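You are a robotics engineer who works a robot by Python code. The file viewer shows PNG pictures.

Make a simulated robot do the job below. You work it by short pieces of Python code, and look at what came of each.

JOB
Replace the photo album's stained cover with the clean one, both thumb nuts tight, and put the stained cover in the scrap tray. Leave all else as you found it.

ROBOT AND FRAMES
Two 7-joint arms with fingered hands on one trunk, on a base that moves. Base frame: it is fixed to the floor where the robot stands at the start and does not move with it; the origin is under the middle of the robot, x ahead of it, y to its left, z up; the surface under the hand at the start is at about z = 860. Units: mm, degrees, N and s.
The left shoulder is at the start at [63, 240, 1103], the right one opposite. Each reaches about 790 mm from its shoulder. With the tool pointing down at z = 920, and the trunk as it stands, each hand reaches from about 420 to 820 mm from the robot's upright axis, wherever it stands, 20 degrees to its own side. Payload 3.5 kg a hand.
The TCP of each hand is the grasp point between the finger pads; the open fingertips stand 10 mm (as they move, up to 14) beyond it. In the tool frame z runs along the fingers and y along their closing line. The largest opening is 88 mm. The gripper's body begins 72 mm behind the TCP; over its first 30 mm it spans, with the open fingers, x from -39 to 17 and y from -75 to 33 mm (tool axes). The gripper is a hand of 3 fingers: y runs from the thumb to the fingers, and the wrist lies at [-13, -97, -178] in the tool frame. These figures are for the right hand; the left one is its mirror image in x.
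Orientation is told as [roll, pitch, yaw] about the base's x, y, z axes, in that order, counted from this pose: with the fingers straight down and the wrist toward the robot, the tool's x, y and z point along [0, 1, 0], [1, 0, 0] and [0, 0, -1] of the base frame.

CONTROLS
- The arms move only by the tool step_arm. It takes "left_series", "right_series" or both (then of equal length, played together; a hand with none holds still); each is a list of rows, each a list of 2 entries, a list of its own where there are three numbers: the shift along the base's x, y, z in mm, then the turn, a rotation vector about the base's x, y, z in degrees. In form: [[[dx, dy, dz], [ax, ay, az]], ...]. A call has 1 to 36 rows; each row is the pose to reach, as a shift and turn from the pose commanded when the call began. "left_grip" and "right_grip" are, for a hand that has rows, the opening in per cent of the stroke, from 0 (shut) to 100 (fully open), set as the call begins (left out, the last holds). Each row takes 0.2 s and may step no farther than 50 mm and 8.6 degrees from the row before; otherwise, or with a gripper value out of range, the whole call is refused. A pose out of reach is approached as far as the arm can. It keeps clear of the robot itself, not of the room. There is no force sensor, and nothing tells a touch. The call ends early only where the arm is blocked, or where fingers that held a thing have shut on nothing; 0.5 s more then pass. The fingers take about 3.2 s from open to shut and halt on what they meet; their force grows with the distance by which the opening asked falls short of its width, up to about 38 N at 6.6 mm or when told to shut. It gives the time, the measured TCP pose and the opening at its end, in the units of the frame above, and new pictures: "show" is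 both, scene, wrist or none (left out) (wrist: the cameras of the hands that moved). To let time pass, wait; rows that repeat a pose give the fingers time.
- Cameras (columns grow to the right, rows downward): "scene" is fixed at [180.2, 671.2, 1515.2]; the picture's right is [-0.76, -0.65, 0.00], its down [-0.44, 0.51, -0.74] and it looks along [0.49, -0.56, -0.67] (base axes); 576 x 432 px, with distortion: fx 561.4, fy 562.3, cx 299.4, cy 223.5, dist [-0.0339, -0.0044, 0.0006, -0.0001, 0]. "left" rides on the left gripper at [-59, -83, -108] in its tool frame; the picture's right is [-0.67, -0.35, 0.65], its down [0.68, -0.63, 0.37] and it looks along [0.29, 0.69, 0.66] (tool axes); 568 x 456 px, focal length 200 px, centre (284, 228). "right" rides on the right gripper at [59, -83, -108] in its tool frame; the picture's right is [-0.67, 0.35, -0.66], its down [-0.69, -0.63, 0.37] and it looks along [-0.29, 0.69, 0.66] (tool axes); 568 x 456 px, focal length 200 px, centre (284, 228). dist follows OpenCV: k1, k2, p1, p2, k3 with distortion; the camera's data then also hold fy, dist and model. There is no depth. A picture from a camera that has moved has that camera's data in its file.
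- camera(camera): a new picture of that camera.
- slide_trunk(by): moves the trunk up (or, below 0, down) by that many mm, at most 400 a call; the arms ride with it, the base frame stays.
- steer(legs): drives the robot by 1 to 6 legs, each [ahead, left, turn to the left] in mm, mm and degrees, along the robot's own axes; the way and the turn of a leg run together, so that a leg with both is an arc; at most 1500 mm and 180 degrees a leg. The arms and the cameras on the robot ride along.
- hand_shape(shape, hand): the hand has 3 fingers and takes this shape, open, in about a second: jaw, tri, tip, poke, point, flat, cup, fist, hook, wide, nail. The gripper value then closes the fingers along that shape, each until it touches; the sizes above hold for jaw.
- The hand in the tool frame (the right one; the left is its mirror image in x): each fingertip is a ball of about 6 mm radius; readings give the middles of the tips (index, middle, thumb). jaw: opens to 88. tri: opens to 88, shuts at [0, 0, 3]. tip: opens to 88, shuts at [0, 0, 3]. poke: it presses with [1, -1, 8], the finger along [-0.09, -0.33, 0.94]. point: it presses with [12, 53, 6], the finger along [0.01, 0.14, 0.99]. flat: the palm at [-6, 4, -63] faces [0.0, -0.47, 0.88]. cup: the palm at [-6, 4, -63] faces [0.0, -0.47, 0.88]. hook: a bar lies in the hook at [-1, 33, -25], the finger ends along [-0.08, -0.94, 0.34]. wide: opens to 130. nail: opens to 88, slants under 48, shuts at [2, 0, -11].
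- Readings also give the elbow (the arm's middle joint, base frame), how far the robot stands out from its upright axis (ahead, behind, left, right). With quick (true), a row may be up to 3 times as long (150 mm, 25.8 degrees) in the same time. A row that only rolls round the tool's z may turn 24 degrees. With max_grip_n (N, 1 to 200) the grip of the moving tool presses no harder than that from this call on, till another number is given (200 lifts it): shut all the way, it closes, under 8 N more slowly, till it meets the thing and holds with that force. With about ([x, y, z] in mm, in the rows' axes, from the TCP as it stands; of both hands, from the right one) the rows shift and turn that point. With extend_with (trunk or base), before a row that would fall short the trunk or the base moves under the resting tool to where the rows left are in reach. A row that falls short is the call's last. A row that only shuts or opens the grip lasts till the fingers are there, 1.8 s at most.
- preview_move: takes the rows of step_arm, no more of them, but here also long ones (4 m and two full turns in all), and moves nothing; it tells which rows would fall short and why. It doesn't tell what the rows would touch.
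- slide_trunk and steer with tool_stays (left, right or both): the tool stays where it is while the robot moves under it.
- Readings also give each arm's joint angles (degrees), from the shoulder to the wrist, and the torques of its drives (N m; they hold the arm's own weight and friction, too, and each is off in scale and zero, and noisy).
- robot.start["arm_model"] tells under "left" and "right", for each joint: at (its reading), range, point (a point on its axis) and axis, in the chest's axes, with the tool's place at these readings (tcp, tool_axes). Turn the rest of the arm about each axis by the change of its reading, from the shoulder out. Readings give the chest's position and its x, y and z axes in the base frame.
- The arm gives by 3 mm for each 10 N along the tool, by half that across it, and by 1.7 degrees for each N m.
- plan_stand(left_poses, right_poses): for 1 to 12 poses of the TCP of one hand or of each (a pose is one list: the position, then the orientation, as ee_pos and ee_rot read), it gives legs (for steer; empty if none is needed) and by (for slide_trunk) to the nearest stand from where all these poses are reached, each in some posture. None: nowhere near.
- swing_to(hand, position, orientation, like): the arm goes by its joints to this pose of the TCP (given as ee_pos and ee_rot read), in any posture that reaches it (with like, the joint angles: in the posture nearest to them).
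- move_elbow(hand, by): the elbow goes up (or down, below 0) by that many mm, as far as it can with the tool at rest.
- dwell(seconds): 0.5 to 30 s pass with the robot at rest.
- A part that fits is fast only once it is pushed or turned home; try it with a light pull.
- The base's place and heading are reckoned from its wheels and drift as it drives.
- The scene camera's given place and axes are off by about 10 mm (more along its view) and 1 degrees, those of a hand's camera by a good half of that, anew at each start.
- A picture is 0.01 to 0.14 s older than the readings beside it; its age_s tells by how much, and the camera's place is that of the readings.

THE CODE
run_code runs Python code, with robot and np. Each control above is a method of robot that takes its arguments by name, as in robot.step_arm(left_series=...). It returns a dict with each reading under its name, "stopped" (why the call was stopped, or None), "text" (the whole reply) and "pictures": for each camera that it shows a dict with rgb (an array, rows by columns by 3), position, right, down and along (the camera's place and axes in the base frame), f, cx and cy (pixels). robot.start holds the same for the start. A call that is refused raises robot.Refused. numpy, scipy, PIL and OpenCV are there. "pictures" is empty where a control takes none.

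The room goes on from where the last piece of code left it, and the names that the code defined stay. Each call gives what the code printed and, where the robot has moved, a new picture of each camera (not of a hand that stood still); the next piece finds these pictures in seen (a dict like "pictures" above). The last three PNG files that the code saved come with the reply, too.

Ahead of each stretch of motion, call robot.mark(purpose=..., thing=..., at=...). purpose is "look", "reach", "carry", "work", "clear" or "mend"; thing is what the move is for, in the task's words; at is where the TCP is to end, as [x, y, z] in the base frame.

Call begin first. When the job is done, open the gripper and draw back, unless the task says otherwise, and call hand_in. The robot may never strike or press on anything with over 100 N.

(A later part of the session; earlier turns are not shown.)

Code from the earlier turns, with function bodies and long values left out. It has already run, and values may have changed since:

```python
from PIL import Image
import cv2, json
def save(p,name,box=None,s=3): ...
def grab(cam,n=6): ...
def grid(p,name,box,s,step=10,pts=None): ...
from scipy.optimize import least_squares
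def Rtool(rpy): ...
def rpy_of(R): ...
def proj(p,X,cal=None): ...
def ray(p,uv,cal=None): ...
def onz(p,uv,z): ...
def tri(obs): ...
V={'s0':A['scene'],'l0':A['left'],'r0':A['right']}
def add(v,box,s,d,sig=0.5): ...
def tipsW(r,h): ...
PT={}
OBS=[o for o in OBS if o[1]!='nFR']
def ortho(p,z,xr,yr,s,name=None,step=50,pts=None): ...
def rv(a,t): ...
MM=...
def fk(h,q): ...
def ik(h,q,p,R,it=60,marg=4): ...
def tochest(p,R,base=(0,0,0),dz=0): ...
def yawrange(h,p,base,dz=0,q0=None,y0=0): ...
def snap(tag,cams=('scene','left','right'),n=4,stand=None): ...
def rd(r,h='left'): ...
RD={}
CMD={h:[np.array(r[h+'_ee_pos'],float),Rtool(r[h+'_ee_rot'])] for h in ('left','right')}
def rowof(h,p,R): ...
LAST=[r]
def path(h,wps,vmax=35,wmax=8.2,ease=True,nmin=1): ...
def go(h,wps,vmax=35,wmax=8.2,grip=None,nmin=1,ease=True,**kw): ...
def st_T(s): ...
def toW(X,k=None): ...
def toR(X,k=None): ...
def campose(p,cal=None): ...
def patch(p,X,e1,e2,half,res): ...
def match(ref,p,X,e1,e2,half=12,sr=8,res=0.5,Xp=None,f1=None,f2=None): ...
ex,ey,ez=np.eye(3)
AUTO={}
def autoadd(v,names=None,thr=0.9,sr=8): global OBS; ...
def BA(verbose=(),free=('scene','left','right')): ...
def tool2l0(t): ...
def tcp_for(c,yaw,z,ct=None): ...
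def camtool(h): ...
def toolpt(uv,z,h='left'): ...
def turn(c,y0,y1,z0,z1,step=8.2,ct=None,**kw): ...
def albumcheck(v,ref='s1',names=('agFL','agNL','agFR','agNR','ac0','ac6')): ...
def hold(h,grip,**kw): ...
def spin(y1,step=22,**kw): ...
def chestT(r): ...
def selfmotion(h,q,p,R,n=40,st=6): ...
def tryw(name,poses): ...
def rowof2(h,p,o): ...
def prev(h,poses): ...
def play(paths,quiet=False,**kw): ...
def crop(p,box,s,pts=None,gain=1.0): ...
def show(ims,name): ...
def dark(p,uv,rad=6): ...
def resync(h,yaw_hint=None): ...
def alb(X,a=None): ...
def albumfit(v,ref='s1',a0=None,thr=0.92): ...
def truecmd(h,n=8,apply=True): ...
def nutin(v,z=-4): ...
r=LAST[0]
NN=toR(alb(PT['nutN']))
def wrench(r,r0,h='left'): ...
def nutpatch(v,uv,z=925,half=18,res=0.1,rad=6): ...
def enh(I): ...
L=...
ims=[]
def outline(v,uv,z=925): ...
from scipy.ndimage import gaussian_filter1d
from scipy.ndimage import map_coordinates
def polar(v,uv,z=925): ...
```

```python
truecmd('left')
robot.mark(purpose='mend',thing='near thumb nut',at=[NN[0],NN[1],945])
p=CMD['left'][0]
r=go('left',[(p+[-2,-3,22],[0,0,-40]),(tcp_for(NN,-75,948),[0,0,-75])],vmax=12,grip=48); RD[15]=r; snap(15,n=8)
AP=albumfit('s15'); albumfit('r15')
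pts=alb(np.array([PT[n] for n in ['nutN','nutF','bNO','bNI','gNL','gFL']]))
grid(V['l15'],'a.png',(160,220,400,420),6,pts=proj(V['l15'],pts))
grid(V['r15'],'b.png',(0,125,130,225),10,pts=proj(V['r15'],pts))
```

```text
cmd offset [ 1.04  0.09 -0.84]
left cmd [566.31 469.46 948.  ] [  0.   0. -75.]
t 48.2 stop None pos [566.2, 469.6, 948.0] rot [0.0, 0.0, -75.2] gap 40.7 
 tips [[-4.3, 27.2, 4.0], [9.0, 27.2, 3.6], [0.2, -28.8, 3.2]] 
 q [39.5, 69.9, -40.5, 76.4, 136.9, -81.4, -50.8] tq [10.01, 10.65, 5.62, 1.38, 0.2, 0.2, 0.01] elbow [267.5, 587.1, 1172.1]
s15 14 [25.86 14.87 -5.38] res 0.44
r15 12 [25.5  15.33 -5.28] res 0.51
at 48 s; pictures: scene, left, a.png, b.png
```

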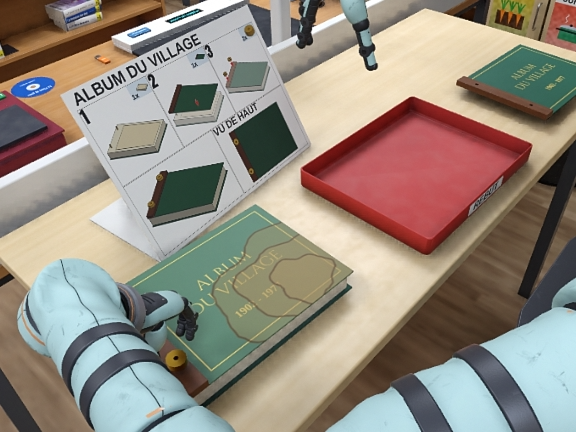

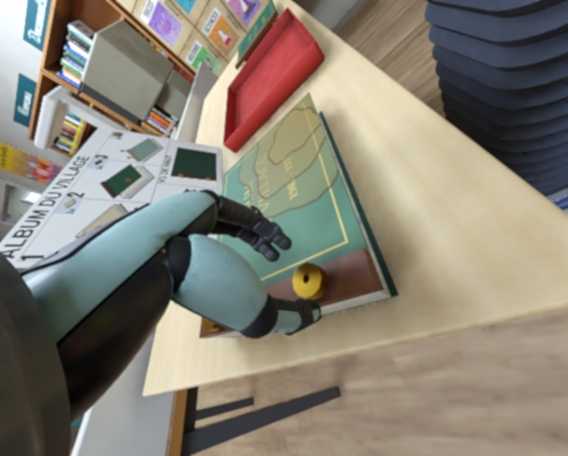

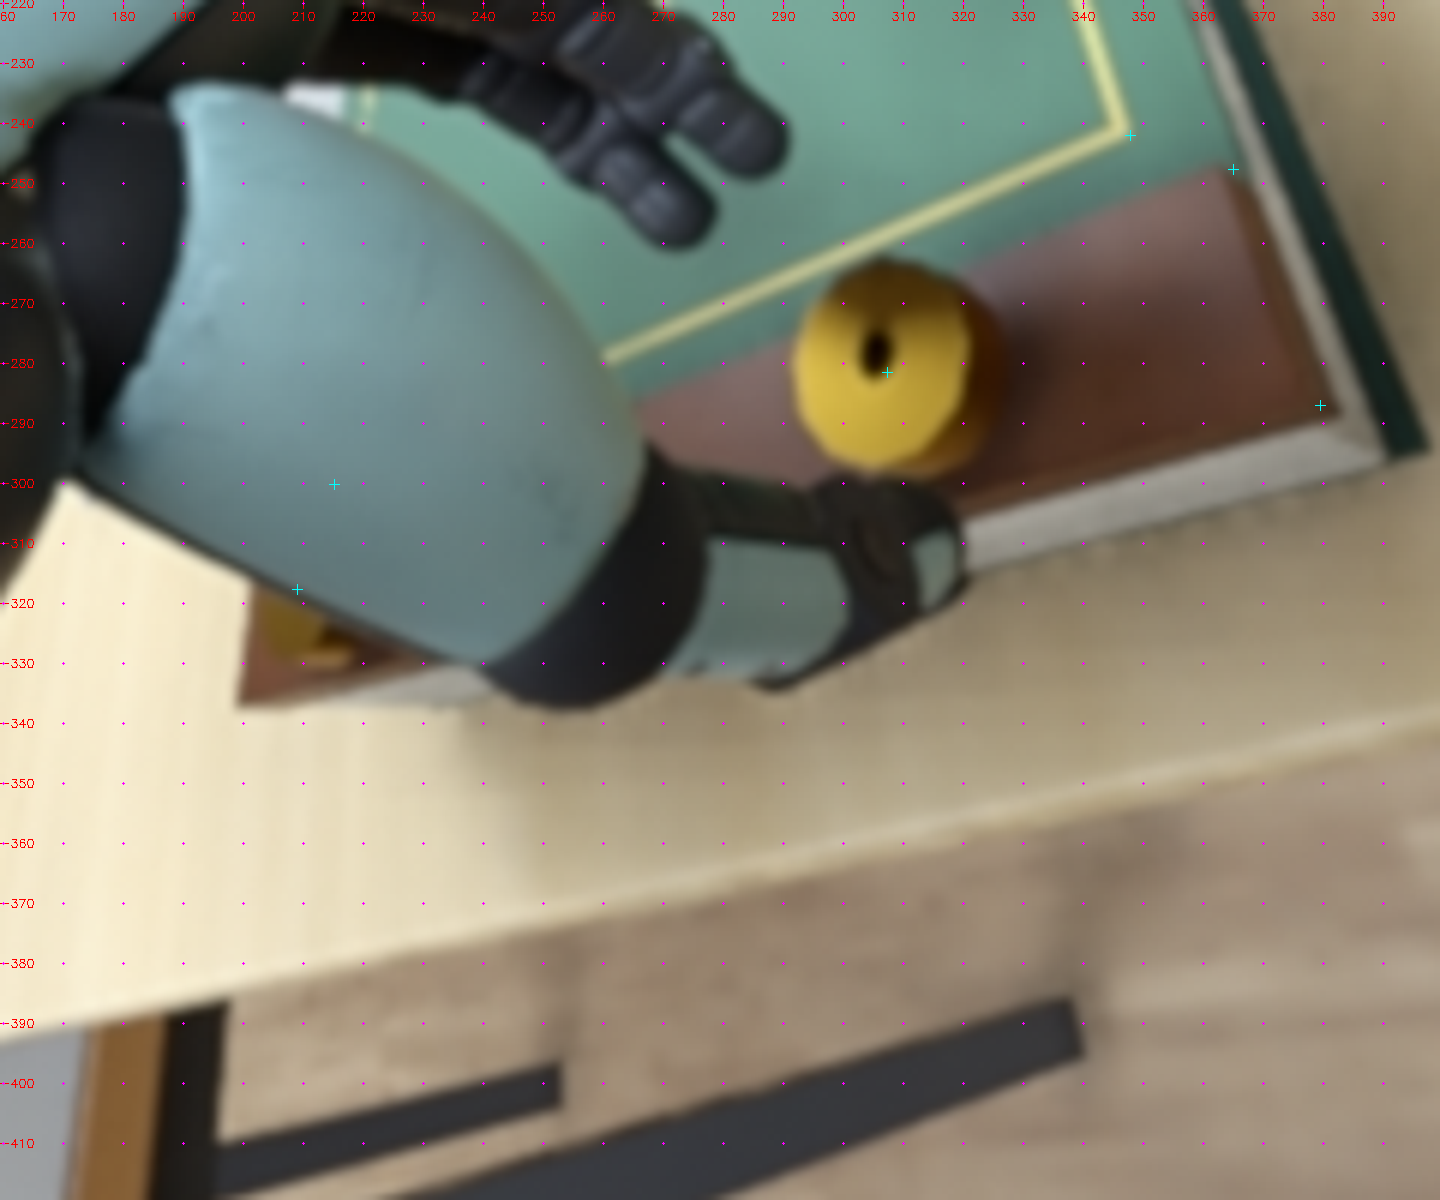

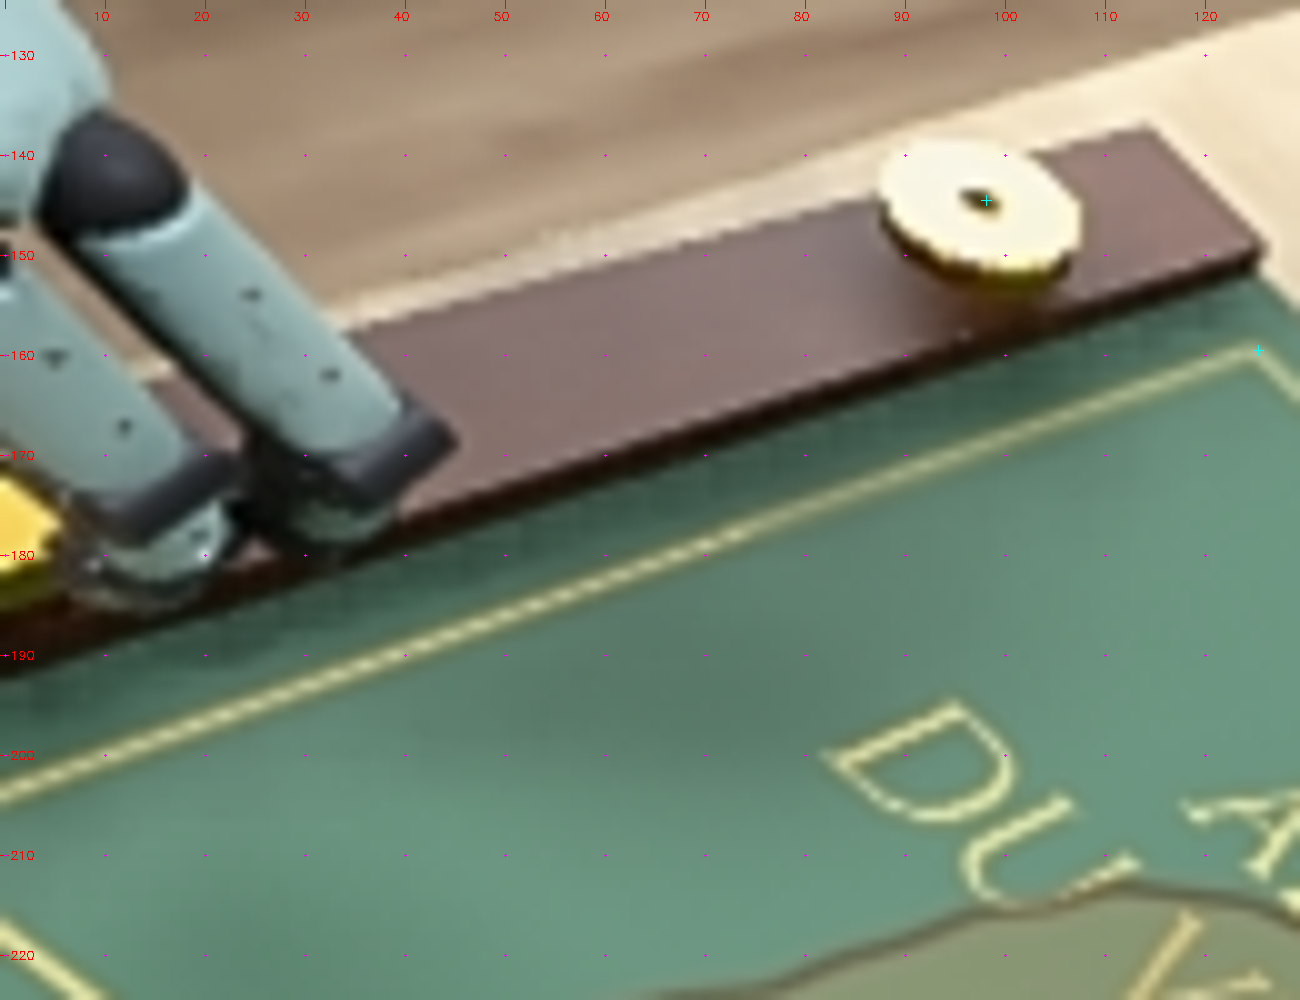

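```python
def pnp(v,obs,sp=1.0,sr=0.15):
    p=V[v]; p['tcp']=np.array(RD[int(v[1:])][p['cam']+'_ee_pos']); X=np.array([o[0] for o in obs]); U=np.array([o[1] for o in obs])
    def f(e):
        p['err']=e; return np.r_[(proj(p,X)-U).ravel()/0.3,e[:3]/sp,e[3:]/sr]
    s=least_squares(f,np.zeros(6),loss='soft_l1',f_scale=2); p['err']=s.x; print(v,'err',s.x,'res',np.abs(s.fun[:-6]).max()*0.3,len(obs))
def coverobs(v,a=None,thr=0.9):
    a=AP if a is None else a; ob=[]; Rz=rv(ez,np.radians(a[2]))
    for n,(rv_,X,e1,e2,half) in AUTO.items():
        if rv_!='s1': continue
        X=onz(V['s1'],[o[2] for o in OBS if o[0]=='s1' and o[1]==n][0],PT[n][2])
        uv,sc=match(V['s1'],V[v],X,ex,ey,half,6,0.5,alb(X,a),Rz@ex,Rz@ey)
        if uv is not None and sc>thr: ob.append((alb(PT[n],a),uv))
    return ob
pnp('l15',coverobs('l15'))
hs=dark(V['s15'],proj(V['s15'],alb(PT['nutN'])),5); hl=dark(V['l15'],(305.6,278.4))
h0=dark(V['s1'],proj(V['s1'],PT['nutN']),5); print('ref',onz(V['s1'],h0,924.46)-PT['nutN'])
print(tri([(V['s15'],hs),(V['l15'],hl)])-alb(PT['nutN']), onz(V['s15'],hs,924.46)-alb(PT['nutN']),onz(V['l15'],hl,924.46)-alb(PT['nutN']),ray(V['s15'],hs)[1],ray(V['l15'],hl)[1])
show([crop(V['s1'],(177,343,217,383),16,proj(V['s1'],PT['nutN'])),crop(V['s15'],(156,339,196,379),16,proj(V['s15'],alb(PT['nutN'])))],'a.png')
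show([enh(nutpatch('l15',hl,res=0.06)),enh(nutpatch('s15',hs,res=0.06,rad=5))],'b.png')
```

```text
l15 err [-0.66  1.2   0.06 -0.07  0.01  0.03] res 0.13073761631903835 5
ref [-0.23  0.23 -0.  ]
[-6.31  1.35  9.55] [-0.06 -1.95 -0.  ] [-0.39 -3.18 -0.  ] [ 0.53 -0.28 -0.8 ] [ 0.49 -0.37 -0.79]
at 48 s; pictures: a.png, b.png
```

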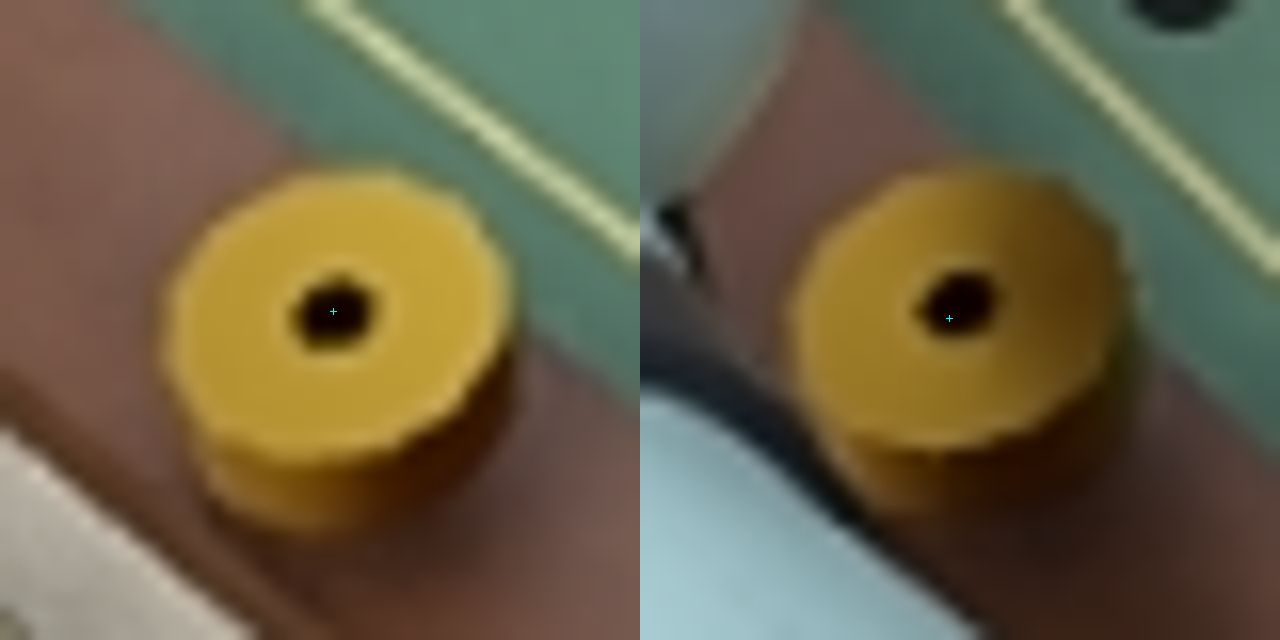

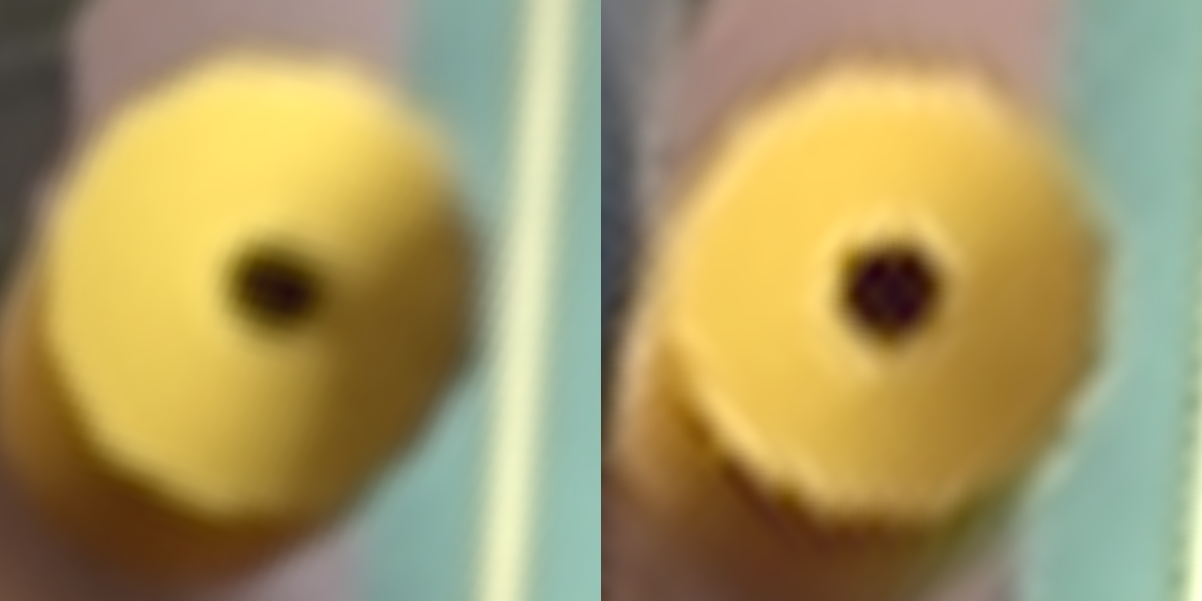

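```python
def albortho(v,a,z,c,half,res):
    Rz=rv(ez,np.radians(a[2])); I=patch(V[v],alb(np.r_[c,z],a),-Rz@ey,-Rz@ex,half,res); I=np.clip(I,0,255).astype(np.uint8).copy()
    for i in np.arange(0,2*half+1,10):
        for j in np.arange(0,2*half+1,10): cv2.circle(I,(int(i/res),int(j/res)),1,(255,0,255),-1)
    return I
Z=np.zeros(3)
top=[albortho('s1',Z,862,[505,175],30,0.12),albortho('s11',np.array([20.13,-2.82,-3.01]),862,[505,175],30,0.12),albortho('s15',AP,862,[505,175],30,0.12)]
bot=[albortho('s1',Z,862,[515,450],30,0.12),albortho('s8',np.array([-1.1,-0.9,0.25]),862,[515,450],30,0.12),albortho('s15',AP,862,[515,450],30,0.12)]
Image.fromarray(np.vstack([np.hstack(top),np.hstack(bot)])).save('a.png')
for v,a,uv in [('l4',Z,(315.5,280)),('l5',Z,(285,273)),('l9',np.array([-1.1,-0.9,0.25]),(286.7,272.4)),('l10',np.array([-1.1,-0.9,0.25]),(286.5,272)),('l11',np.array([20.13,-2.82,-3.01]),(265.8,300.5)),('l12',np.array([20.13,-2.82,-3.01]),(303,281))]:
    ob=coverobs(v,a,0.85)
    if len(ob):
        pnp(v,ob); h=dark(V[v],uv); d=ray(V[v],h)[1]; print('   ',onz(V[v],h,924.46)-alb(PT['nutN'],a),d/-d[2])
```

```text
l4 err [-0.09 -0.03  0.34 -0.11  0.02  0.06] res 0.20090366305214502 4
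    [ 0.06  0.12 -0.  ] [-0.56 -0.43 -1.  ]
l5 err [-0.17  1.17 -0.8  -0.04  0.03  0.01] res 0.2988856350945923 3
    [-0.14 -0.13 -0.  ] [-0.75 -0.61 -1.  ]
l9 err [-0.19  0.61 -0.33  0.02 -0.   -0.01] res 0.03388071414735805 1
    [-0.79 -0.17 -0.  ] [-0.94 -0.14 -1.  ]
l10 err [-0.27  0.39 -0.61  0.05 -0.    0.09] res 0.13703852178662146 3
    [-0.65  0.23 -0.  ] [-0.74 -0.59 -1.  ]
l11 err [-0.09  0.14 -0.4   0.04 -0.   -0.01] res 0.06007548708768695 1
    [ 0.39 -1.61 -0.  ] [ 0.6  -0.89 -1.  ]
l12 err [-0.29  0.64  0.22  0.03  0.   -0.03] res 0.30633437119138307 5
    [-0.24 -0.37 -0.  ] [-0.4  -0.69 -1.  ]
at 48 s; pictures: a.png
```

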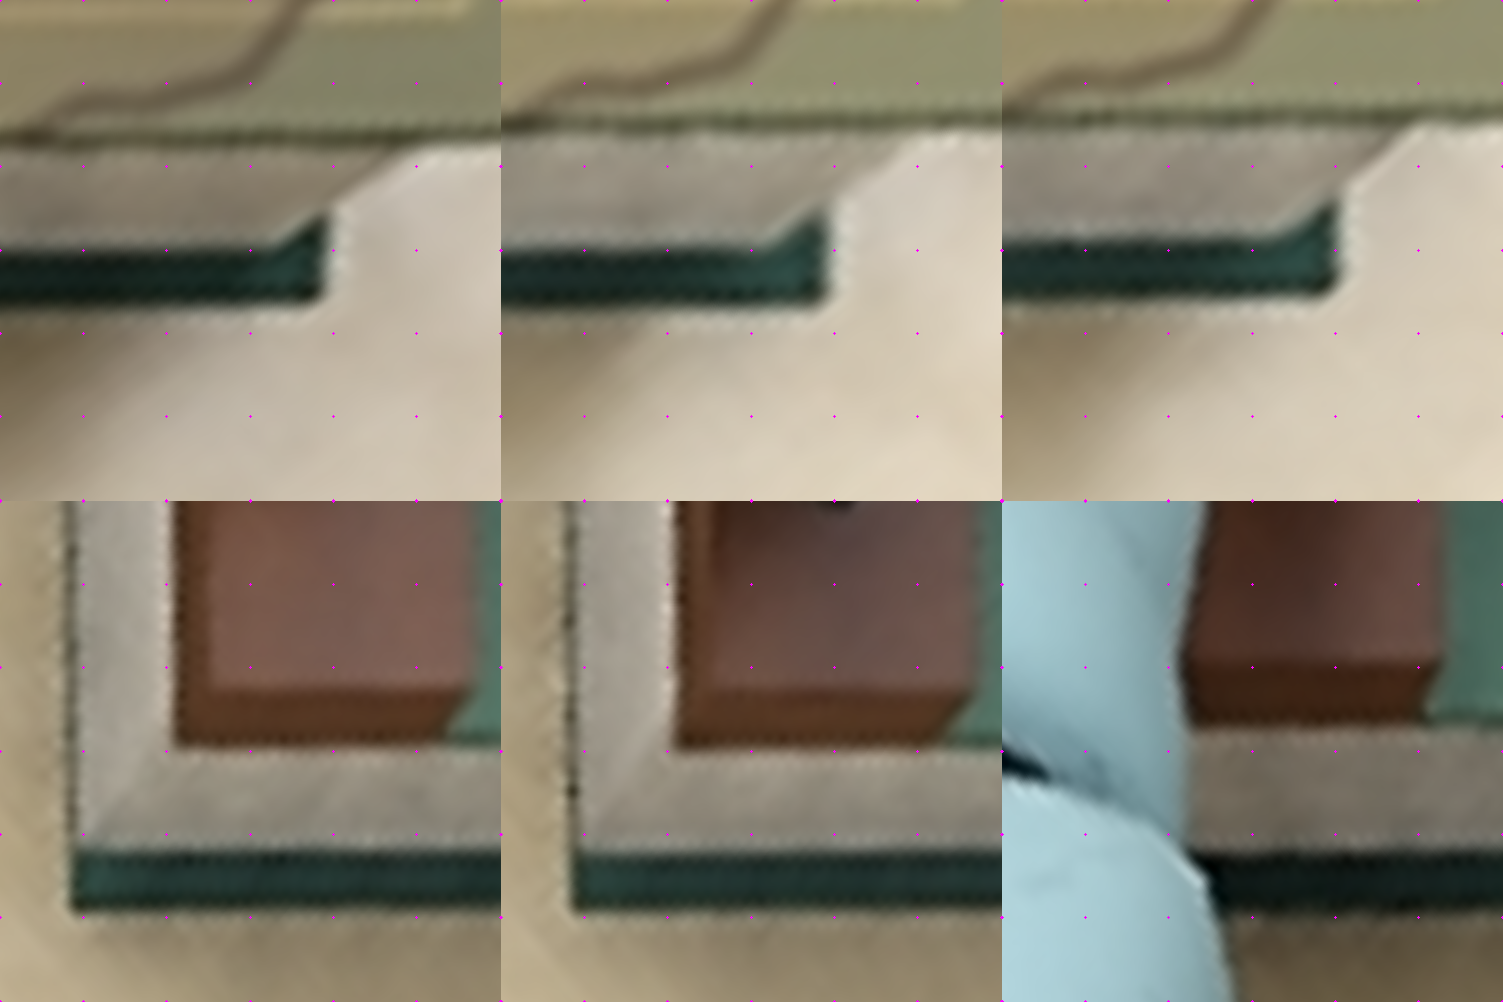

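```python
resync('right',0); truecmd('right')
t=prev('right',[([595,240,960],[0,0,80]),([595,240,902],[0,0,80])]); print(t)
if t.startswith('every'):
    robot.mark(purpose='reach',thing='photo album',at=[595,240,902])
    r=go('right',[([595,240,925],[0,0,80])]); RD[16]=r; snap(16,('right',))
    print(albumfit('r16',ref='r2'))
    robot.mark(purpose='work',thing='photo album',at=[595,240,902])
    r=go('right',[([595,240,902],[0,0,80])],vmax=7); RD[17]=r; snap(17)
    print(wrench(RD[17],RD[16],'right')); albumfit('s17')
    c=proj(V['r17'],alb(PT['nutN'])); print(c,proj(V['r17'],alb(PT['nutF'])))
    save(V['r17'],'a.png',s=2.5)
```

```text
cmd offset [-0.87 -1.44  2.3 ]
right hand would fall short: row 1, 2 (row 1: joint 7 at its end (1 is at the shoulder); short by 66.0 mm and 19.0 degrees; another posture of the arm reaches the last pose; with extend_with the robot looks for a place from which the rows are in reach)
right fingertips at the last pose, as now bent (base frame): [[598.0, 289.0, 900.0], [612.0, 288.0, 899.0], [586.0, 191.0, 901.0]]
at 48 s; pictures: scene
```

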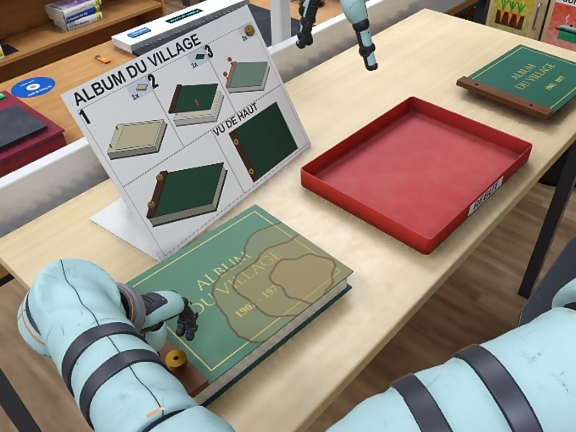

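```python
for yaw in (0,20,40,60,80):
    for P in ([595,240],[560,250]):
        print(yaw,P,prev('right',[(P+[925],[0,0,yaw]),(P+[902],[0,0,yaw])]).split('\n')[0][:140],'|',prev('right',[(P+[1000],[0,0,0]),(P+[925],[0,0,yaw]),(P+[902],[0,0,yaw])]).split('\n')[0][:140])
c,C=chestT(LAST[0]); q=np.array(LAST[0]['right_joint angles'])
for yaw in (0,40,80):
    qq=q.copy()
    for s in np.linspace(0,1,15):
        qq,e=ik('right',qq,C.T@(CMD['right'][0]*(1-s)+s*np.array([580,245,902])-c),C.T@Rtool([0,0,yaw*s]))
    print(yaw,np.round(qq),e,c+C@fk('right',qq)[2][3])
```

```text
0 [595, 240] every row is in reach | every row is in reach
0 [560, 250] every row is in reach | every row is in reach
20 [595, 240] every row is in reach | every row is in reach
20 [560, 250] every row is in reach | every row is in reach
40 [595, 240] every row is in reach | every row is in reach
40 [560, 250] every row is in reach | every row is in reach
60 [595, 240] right hand would fall short: row 1, 2 (row 1: joint 7 at its end (1 is at the shoulder); short by 3.0 mm and 1.0 degrees; another posture of | right hand would fall short: row 3 (row 3: joint 7 at its end (1 is at the shoulder); short by 17.0 mm and 1.0 degrees; another posture of t
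60 [560, 250] every row is in reach | every row is in reach
80 [595, 240] right hand would fall short: row 1, 2 (row 1: joint 7 at its end (1 is at the shoulder); short by 72.0 mm and 18.0 degrees; another posture  | right hand would fall short: row 2, 3 (row 2: joint 7 at its end (1 is at the shoulder); short by 19.0 mm and 21.0 degrees; another posture 
80 [560, 250] right hand would fall short: row 1, 2 (row 1: joint 7 at its end (1 is at the shoulder); short by 53.0 mm and 13.0 degrees; another posture  | right hand would fall short: row 2, 3 (row 2: joint 7 at its end (1 is at the shoulder); short by 13.0 mm and 14.0 degrees; another posture 
0 [ 100.   -7. -115.   58. -127.   63.  -93.] 1.1892143563220796e-09 [ 398.13    7.65 1237.48]
40 [  97.    4. -113.   66. -123.   34. -120.] 1.010256882933615e-10 [ 422.81  -46.3  1241.56]
80 [  84.   13.  -93.   60.  -98.   32. -168.] 0.6386446748167662 [ 429.85 -106.32 1192.3 ]
at 48 s; pictures: scene
```

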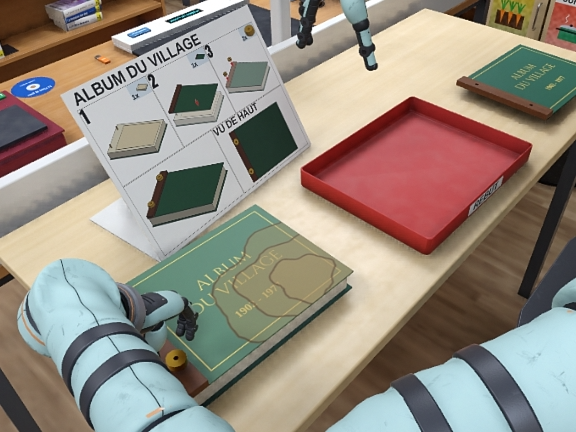

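```python
robot.mark(purpose='reach',thing='photo album',at=[595,235,902])
r=go('right',[([595,235,925],[0,0,40])]); RD[16]=r; snap(16,('right',))
albumfit('r16')
robot.mark(purpose='work',thing='photo album',at=[595,235,902])
r=go('right',[([595,235,902],[0,0,40])],vmax=7); RD[17]=r; snap(17)
print(wrench(RD[17],RD[16],'right')); albumfit('s17')
c=proj(V['r17'],alb(PT['nutN'])); print(c,proj(V['r17'],alb(PT['nutF'])))
def around(v,X,w=30,s=12,gain=1.0,mark=True):
    c=proj(V[v],X); u,vv=int(c[0]),int(c[1]); return crop(V[v],(u-w,vv-w,u+w,vv+w),s,c if mark else None,gain)
show([around('r17',alb(PT['nutN'])),around('r17',alb(PT['nutF']))],'a.png')
```

```text
right cmd [595. 235. 925.] [ 0.  0. 40.]
t 51.6 stop None pos [595.4, 235.5, 924.1] rot [0.2, -0.1, 39.9] gap 87.9 
 tips [[5.2, 49.2, 2.0], [-8.8, 49.3, 3.0], [0.0, -49.9, 1.5]] 
 q [96.4, 8.6, -107.1, 67.9, -123.0, 37.4, -127.7] tq [14.66, 4.48, 4.59, -1.69, -0.21, -0.05, 0.03] elbow [427.4, -65.9, 1250.4]
r16 11 [26.51 16.22 -5.17] res 0.74
right cmd [595. 235. 902.] [ 0.  0. 40.]
t 53.1 stop None pos [596.1, 236.6, 908.3] rot [0.0, -1.1, 40.0] gap 86.9 
 tips [[5.2, 49.2, 2.0], [-8.7, 49.4, 2.5], [0.7, -51.5, 1.2]] 
 q [94.0, 7.2, -107.8, 65.6, -126.2, 35.7, -125.4] tq [8.63, 2.14, 0.94, -0.46, 0.4, 0.56, 0.01] elbow [424.4, -65.8, 1234.6]
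(array([ 0.45,  1.41, 14.13]), array([0.09, 0.08, 0.04]))
s17 9 [25.8  14.86 -5.36] res 0.24
[186.2   -5.08] [294.46  82.55]
at 53 s; pictures: scene, right, a.png
```

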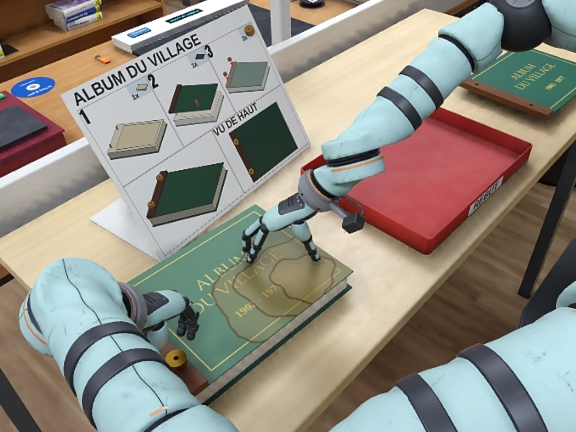

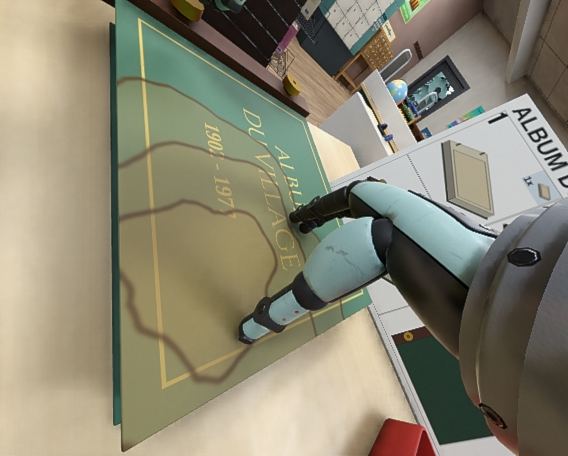

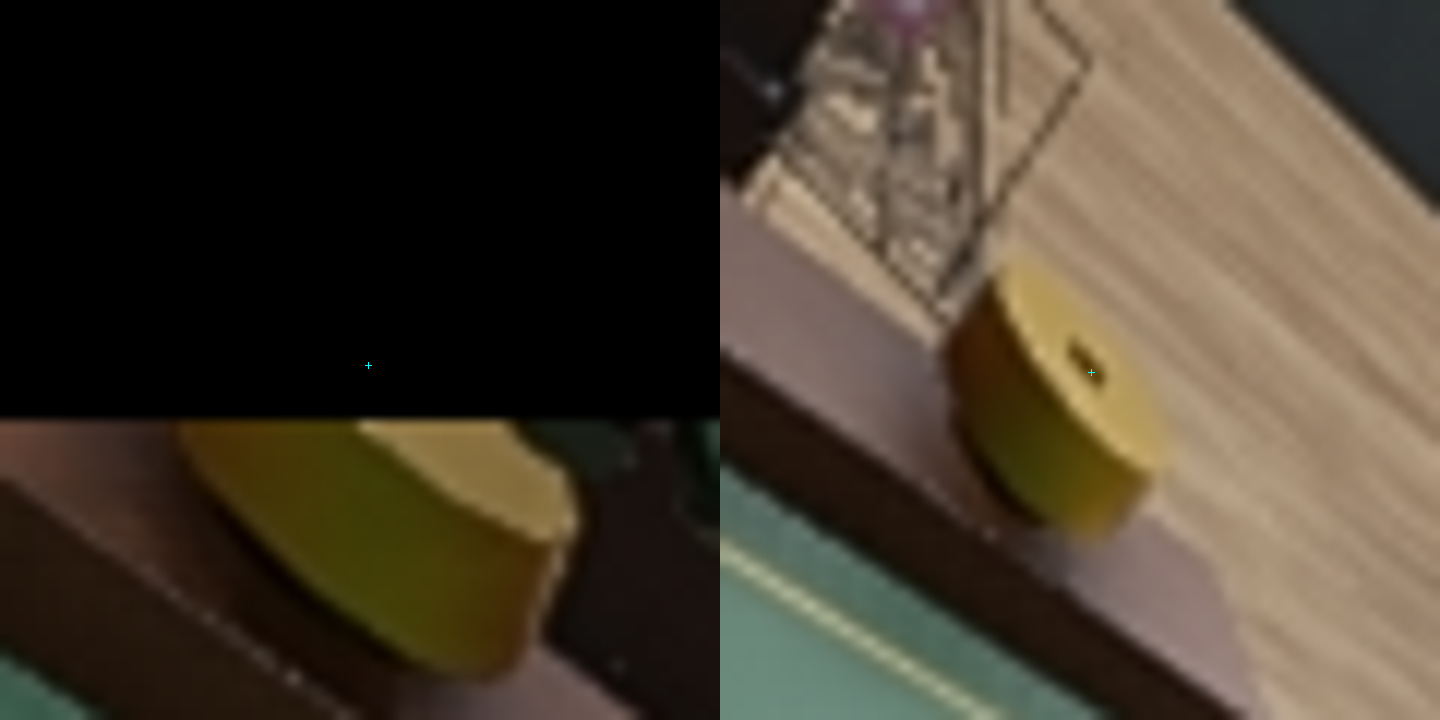

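```python
tp=toolpt(hl,948-925.5); a=CMD['left'][0]+CMD['left'][1]@tp; b=toR(onz(V['s15'],hs,925.5)); print(tp,a,b)
NN=(a+b)/2; CT=np.array([1.8,0.0,0.])
robot.mark(purpose='reach',thing='near thumb nut',at=[NN[0],NN[1],922.5])
r=go('left',[(tcp_for(NN,-75,922.7),[0,0,-75])],vmax=12); RD[18]=r; snap(18,('left',)); nutin('l18',-2.8)
r=hold('left',0,max_grip_n=7); RD[19]=r; snap(19); nutin('l19',-2.8); print(wrench(RD[19],RD[18])); albumfit('s19')
show([crop(V[v],(245,225,335,325),8,gain=1.2) for v in ('l18','l19')],'a.png')
```

```text
[ 1.62  3.46 22.5 ] [568.77 466.54 925.5 ] [566.46 468.12 925.5 ]
left cmd [565.87 466.86 922.7 ] [  0.   0. -75.]
t 55.1 stop None pos [566.0, 468.1, 922.2] rot [0.1, 0.0, -75.1] gap 40.7 
 tips [[-4.3, 27.2, 4.0], [9.0, 27.2, 3.6], [0.2, -28.8, 3.2]] 
 q [38.5, 66.7, -40.8, 73.2, 134.8, -80.1, -53.5] tq [10.0, 9.88, 5.75, 1.18, 0.2, 0.16, -0.07] elbow [271.3, 578.2, 1154.9]
l18 [284.33 274.69] [ 3.46  0.02 -2.8 ]
left cmd [565.87 466.86 922.7 ] [  0.   0. -75.]
t 56.8 stop None pos [565.8, 468.3, 922.0] rot [0.1, 0.0, -75.1] gap 18.6 
 tips [[-4.6, 14.2, 3.0], [9.8, 15.5, 3.0], [0.2, -18.6, 2.9]] 
 q [38.5, 66.8, -40.8, 73.3, 134.7, -80.0, -53.5] tq [10.54, 9.96, 6.21, 1.15, 0.31, 0.34, -0.1] elbow [271.3, 578.2, 1154.9]
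l19 [283.94 274.07] [ 3.55  0.63 -2.8 ]
(array([ 0.84,  0.23, -0.67]), array([-0.05, -0.  ,  0.01]))
s19 10 [25.82 14.9  -5.33] res 0.23
at 57 s; pictures: scene, left, a.png
```

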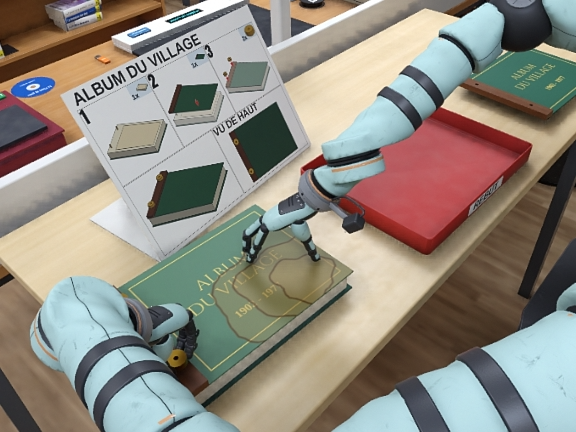

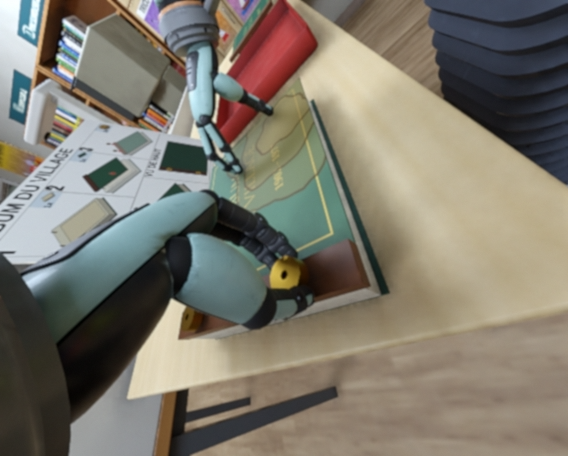

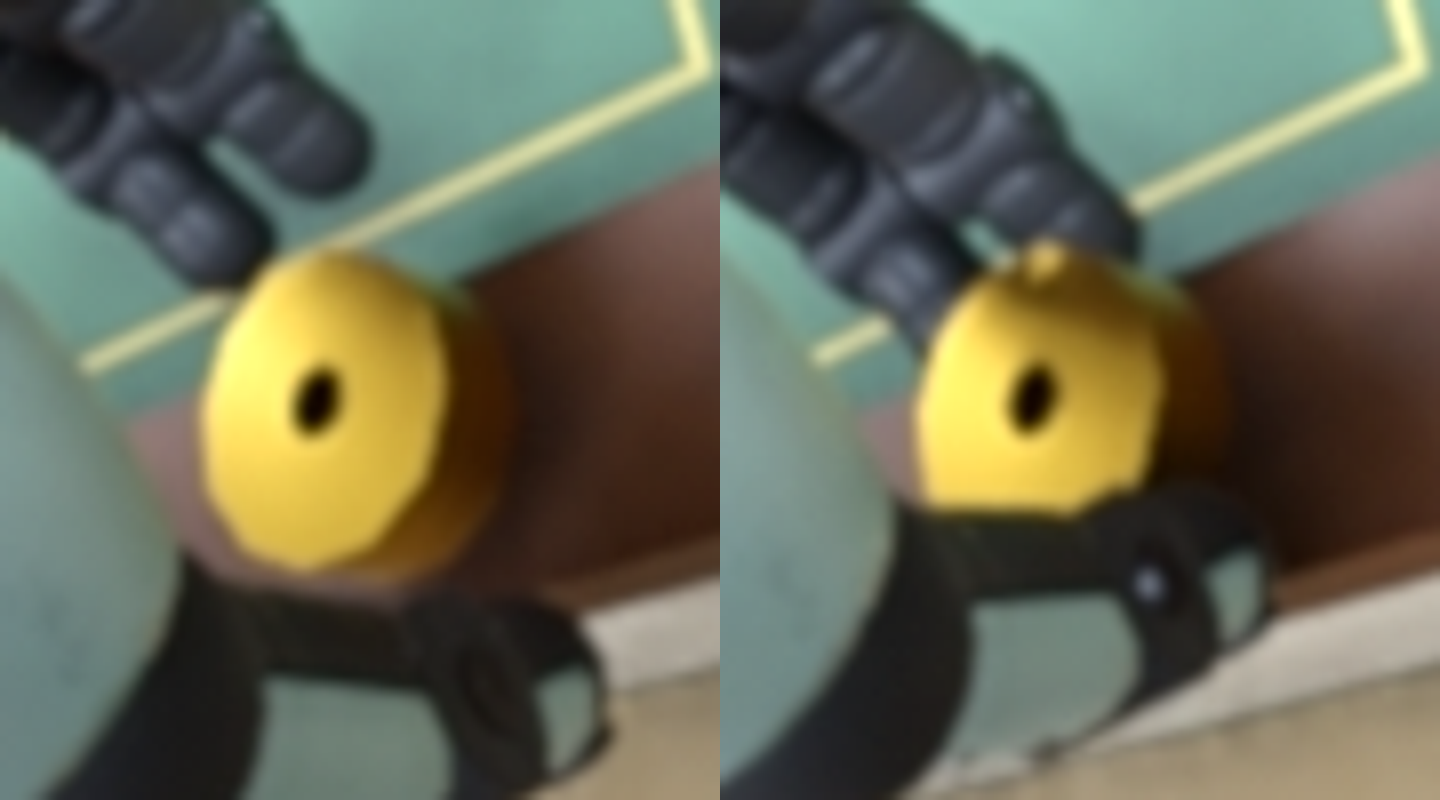

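```python
CT=np.array([3.0,-0.5,0.]); NN=CMD['left'][0]+CMD['left'][1]@CT
robot.mark(purpose='work',thing='near thumb nut',at=[NN[0],NN[1],926])
r=turn(NN,-75,-35,922.7,925.7); RD[20]=r; snap(20); nutin('l20',-3.5); albumfit('s20')
show([crop(V[v],(245,225,335,325),8,gain=1.2) for v in ('l19','l20')],'a.png')
Image.fromarray(np.vstack([crop(V[v],(150,0,250,40),12,gain=1.8) for v in ('r17','r19','r20')])).save('b.png')
```

```text
left cmd [567.33 465.38 925.7 ] [  0.   0. -35.]
t 58.2 stop None pos [567.2, 466.6, 924.7] rot [0.0, 0.2, -34.9] gap 17.1 
 tips [[-4.6, 14.2, 3.0], [9.8, 15.5, 3.0], [1.0, -18.9, 2.6]] 
 q [34.1, 78.1, -47.5, 94.1, 103.6, -43.7, -8.2] tq [10.46, 10.61, 8.93, 2.13, 0.47, 0.92, 0.07] elbow [234.6, 608.2, 1192.2]
l20 [285.53 275.6 ] [ 2.45 -1.72 -3.5 ]
s20 9 [25.87 14.9  -5.33] res 0.26
at 58 s; pictures: scene, right, left, a.png, b.png
```

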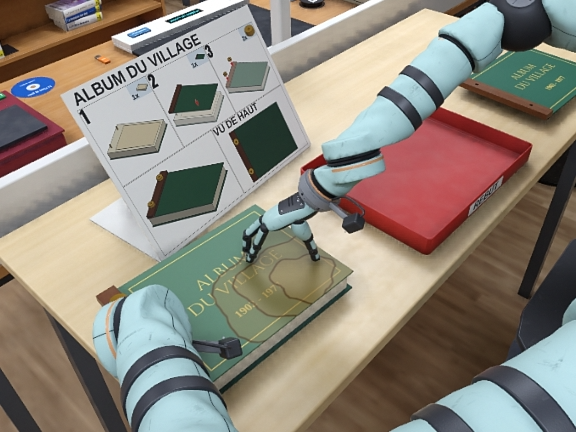

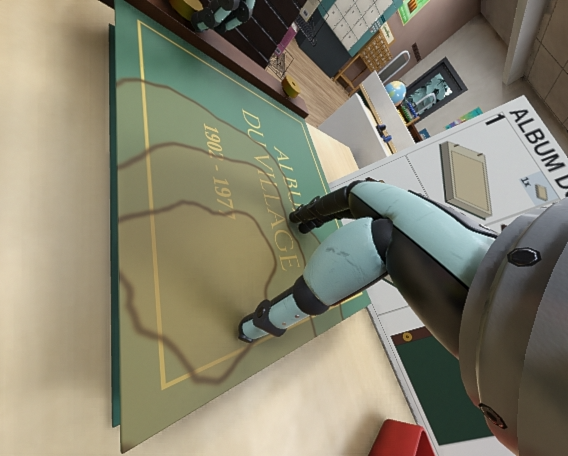

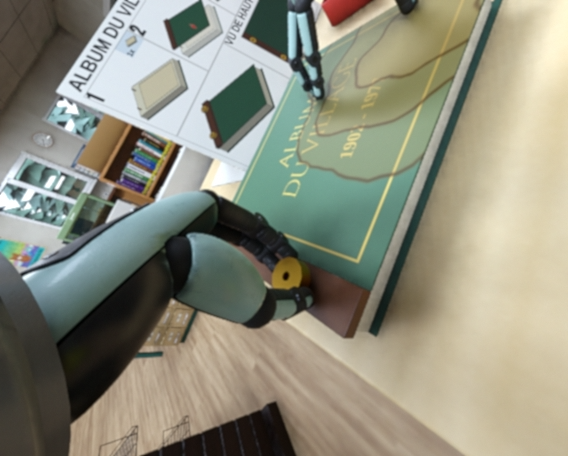

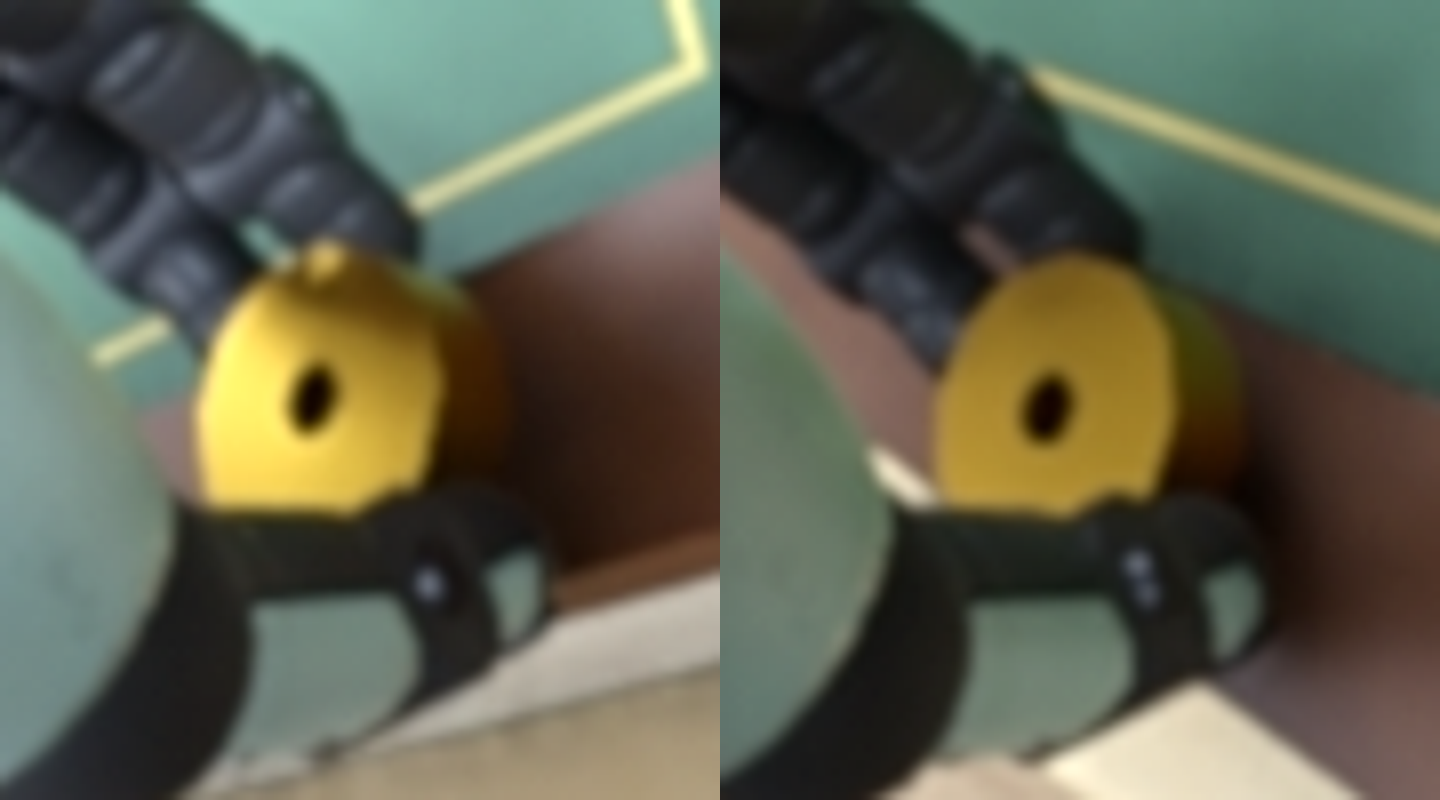

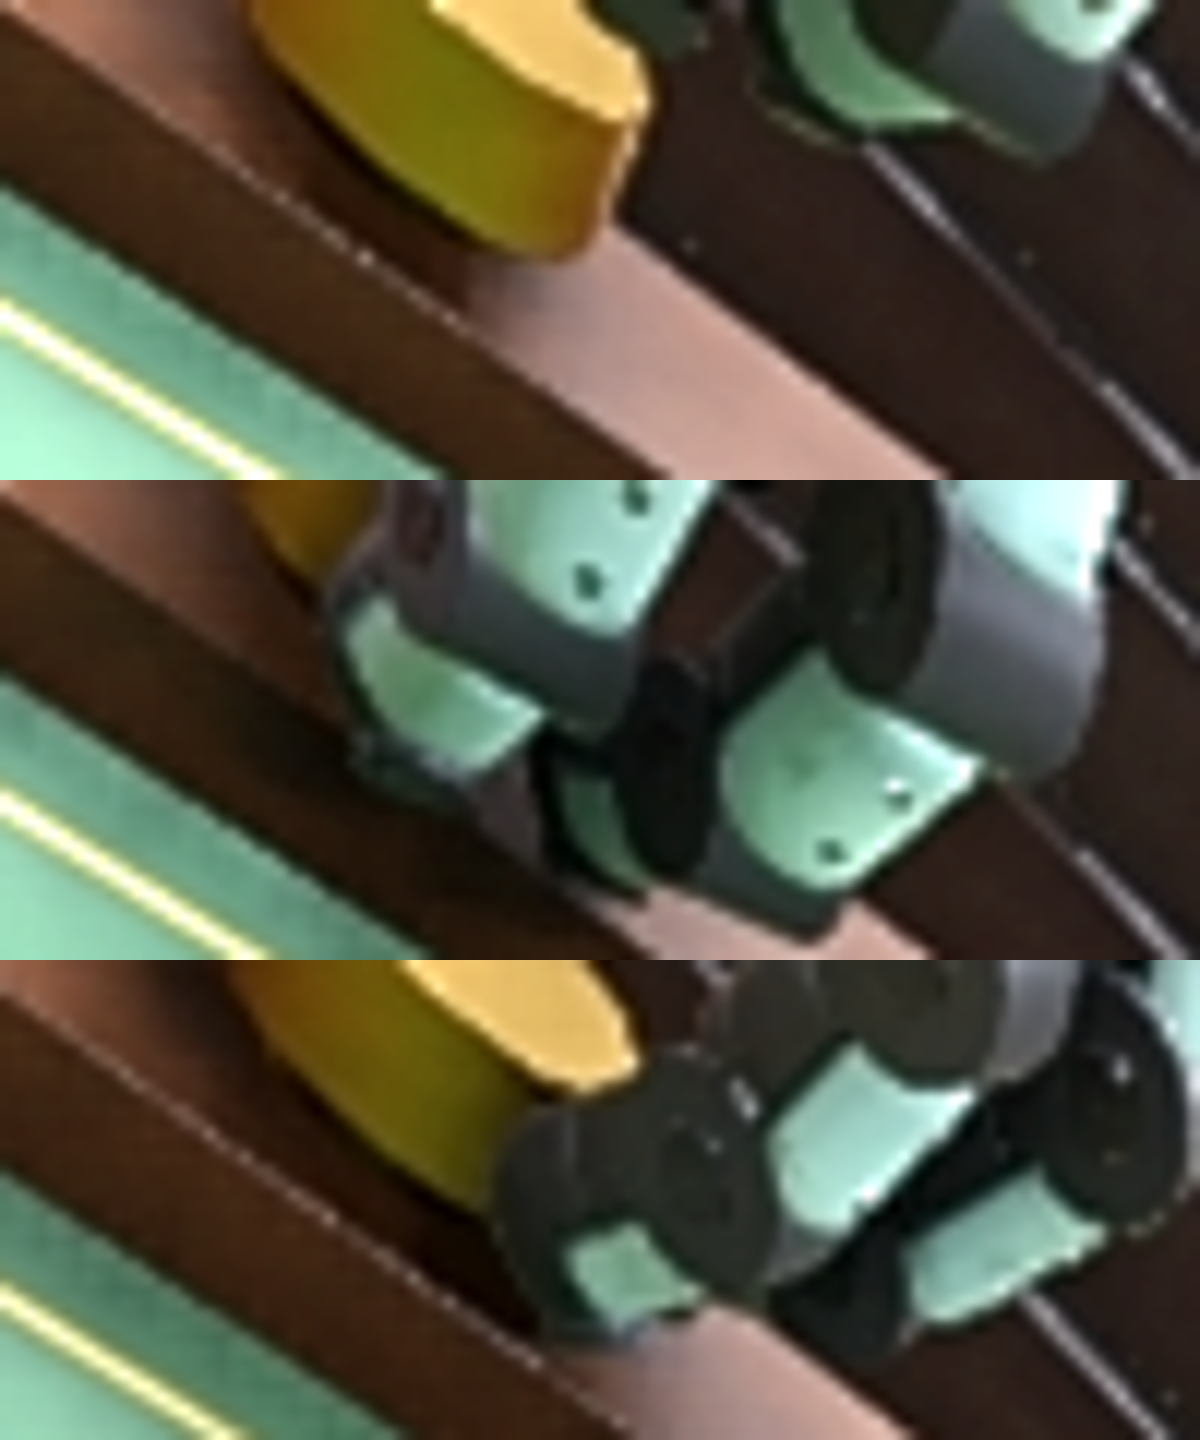

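```python
def linkT(h,q):
    m=MM[h]; R=np.eye(3); t=np.zeros(3); out=[]
    for i in range(7):
        Ri=rv(m['ax'][i],np.radians(q[i]-m['at'][i])); t=t+R@(m['pt'][i]-Ri@m['pt'][i]); R=R@Ri; out.append((R.copy(),t.copy()))
    return out
def gravY(r,h='left'):
    q=r[h+'_joint angles']; c,C=chestT(r); up=C.T@ez*9.81; pp,RR,ps,axs=fk(h,q); T=linkT(h,q); Y=np.zeros((7,35))
    for i in range(7):
        R,t=T[i]; o=R@MM[h]['pt'][i]+t
        for j in range(i+1):
            Y[j,4*i]=axs[j]@np.cross((o-ps[j])/1000,up)
            for k in range(3): Y[j,4*i+1+k]=axs[j]@np.cross(R[:,k]*0.06,up)
        Y[i,28+i]=0.3
    return Y
FREE=[RD[k] for k in (0,1,2,3,4,9,10,12,15,16,17,18)]
SG=np.array([.6,.5,.3,.25,.07,.07,.05])
def gravfit():
    global GP
    Y=np.vstack([gravY(r)/SG[:,None] for r in FREE]); b=np.concatenate([np.array(r['left_joint torques'])/SG for r in FREE])
    GP=np.linalg.solve(Y.T@Y+np.eye(35),Y.T@b); return ((Y@GP-b).reshape(-1,7)*SG).std(0)
print(gravfit())
def force(r,pr=True):
    F,M=wrench(r,{'left_joint torques':gravY(r)@GP})
    if pr: print('  F(tool)',F.round(1),'M',M.round(2))
    return F,M
for k in (5,6,7,8,9,11,13,14,19,20): print(k,end=''); force(RD[k])
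```

```text
[0.34 0.45 0.16 0.21 0.03 0.04 0.03]
5  F(tool) [ 2.4 -0.  -0.3] M [ 0.06 -0.1   0.07]
6  F(tool) [3.2 1.7 0.7] M [ 0.11 -0.01  0.01]
7  F(tool) [ 4.6  1.1 -2.3] M [ 0.11 -0.02 -0.01]
8  F(tool) [  4.3  -3.2 -10.3] M [ 0.04 -0.04 -0.05]
9  F(tool) [-0.3  0.3 -0.1] M [0.07 0.02 0.02]
11  F(tool) [ 1.9 -1.   1.2] M [ 0.01  0.07 -0.04]
13  F(tool) [-6.6  0.2  0.5] M [-0.01  0.05 -0.03]
14  F(tool) [ 2.6 -4.3  1.2] M [ 0.02 -0.05 -0.08]
19  F(tool) [ 1.6  0.7 -0. ] M [-0.03 -0.04  0.06]
20  F(tool) [-1.9  0.8 -6.5] M [-0.    0.1  -0.04]
at 58 s; pictures: none, as the robot has not moved
```

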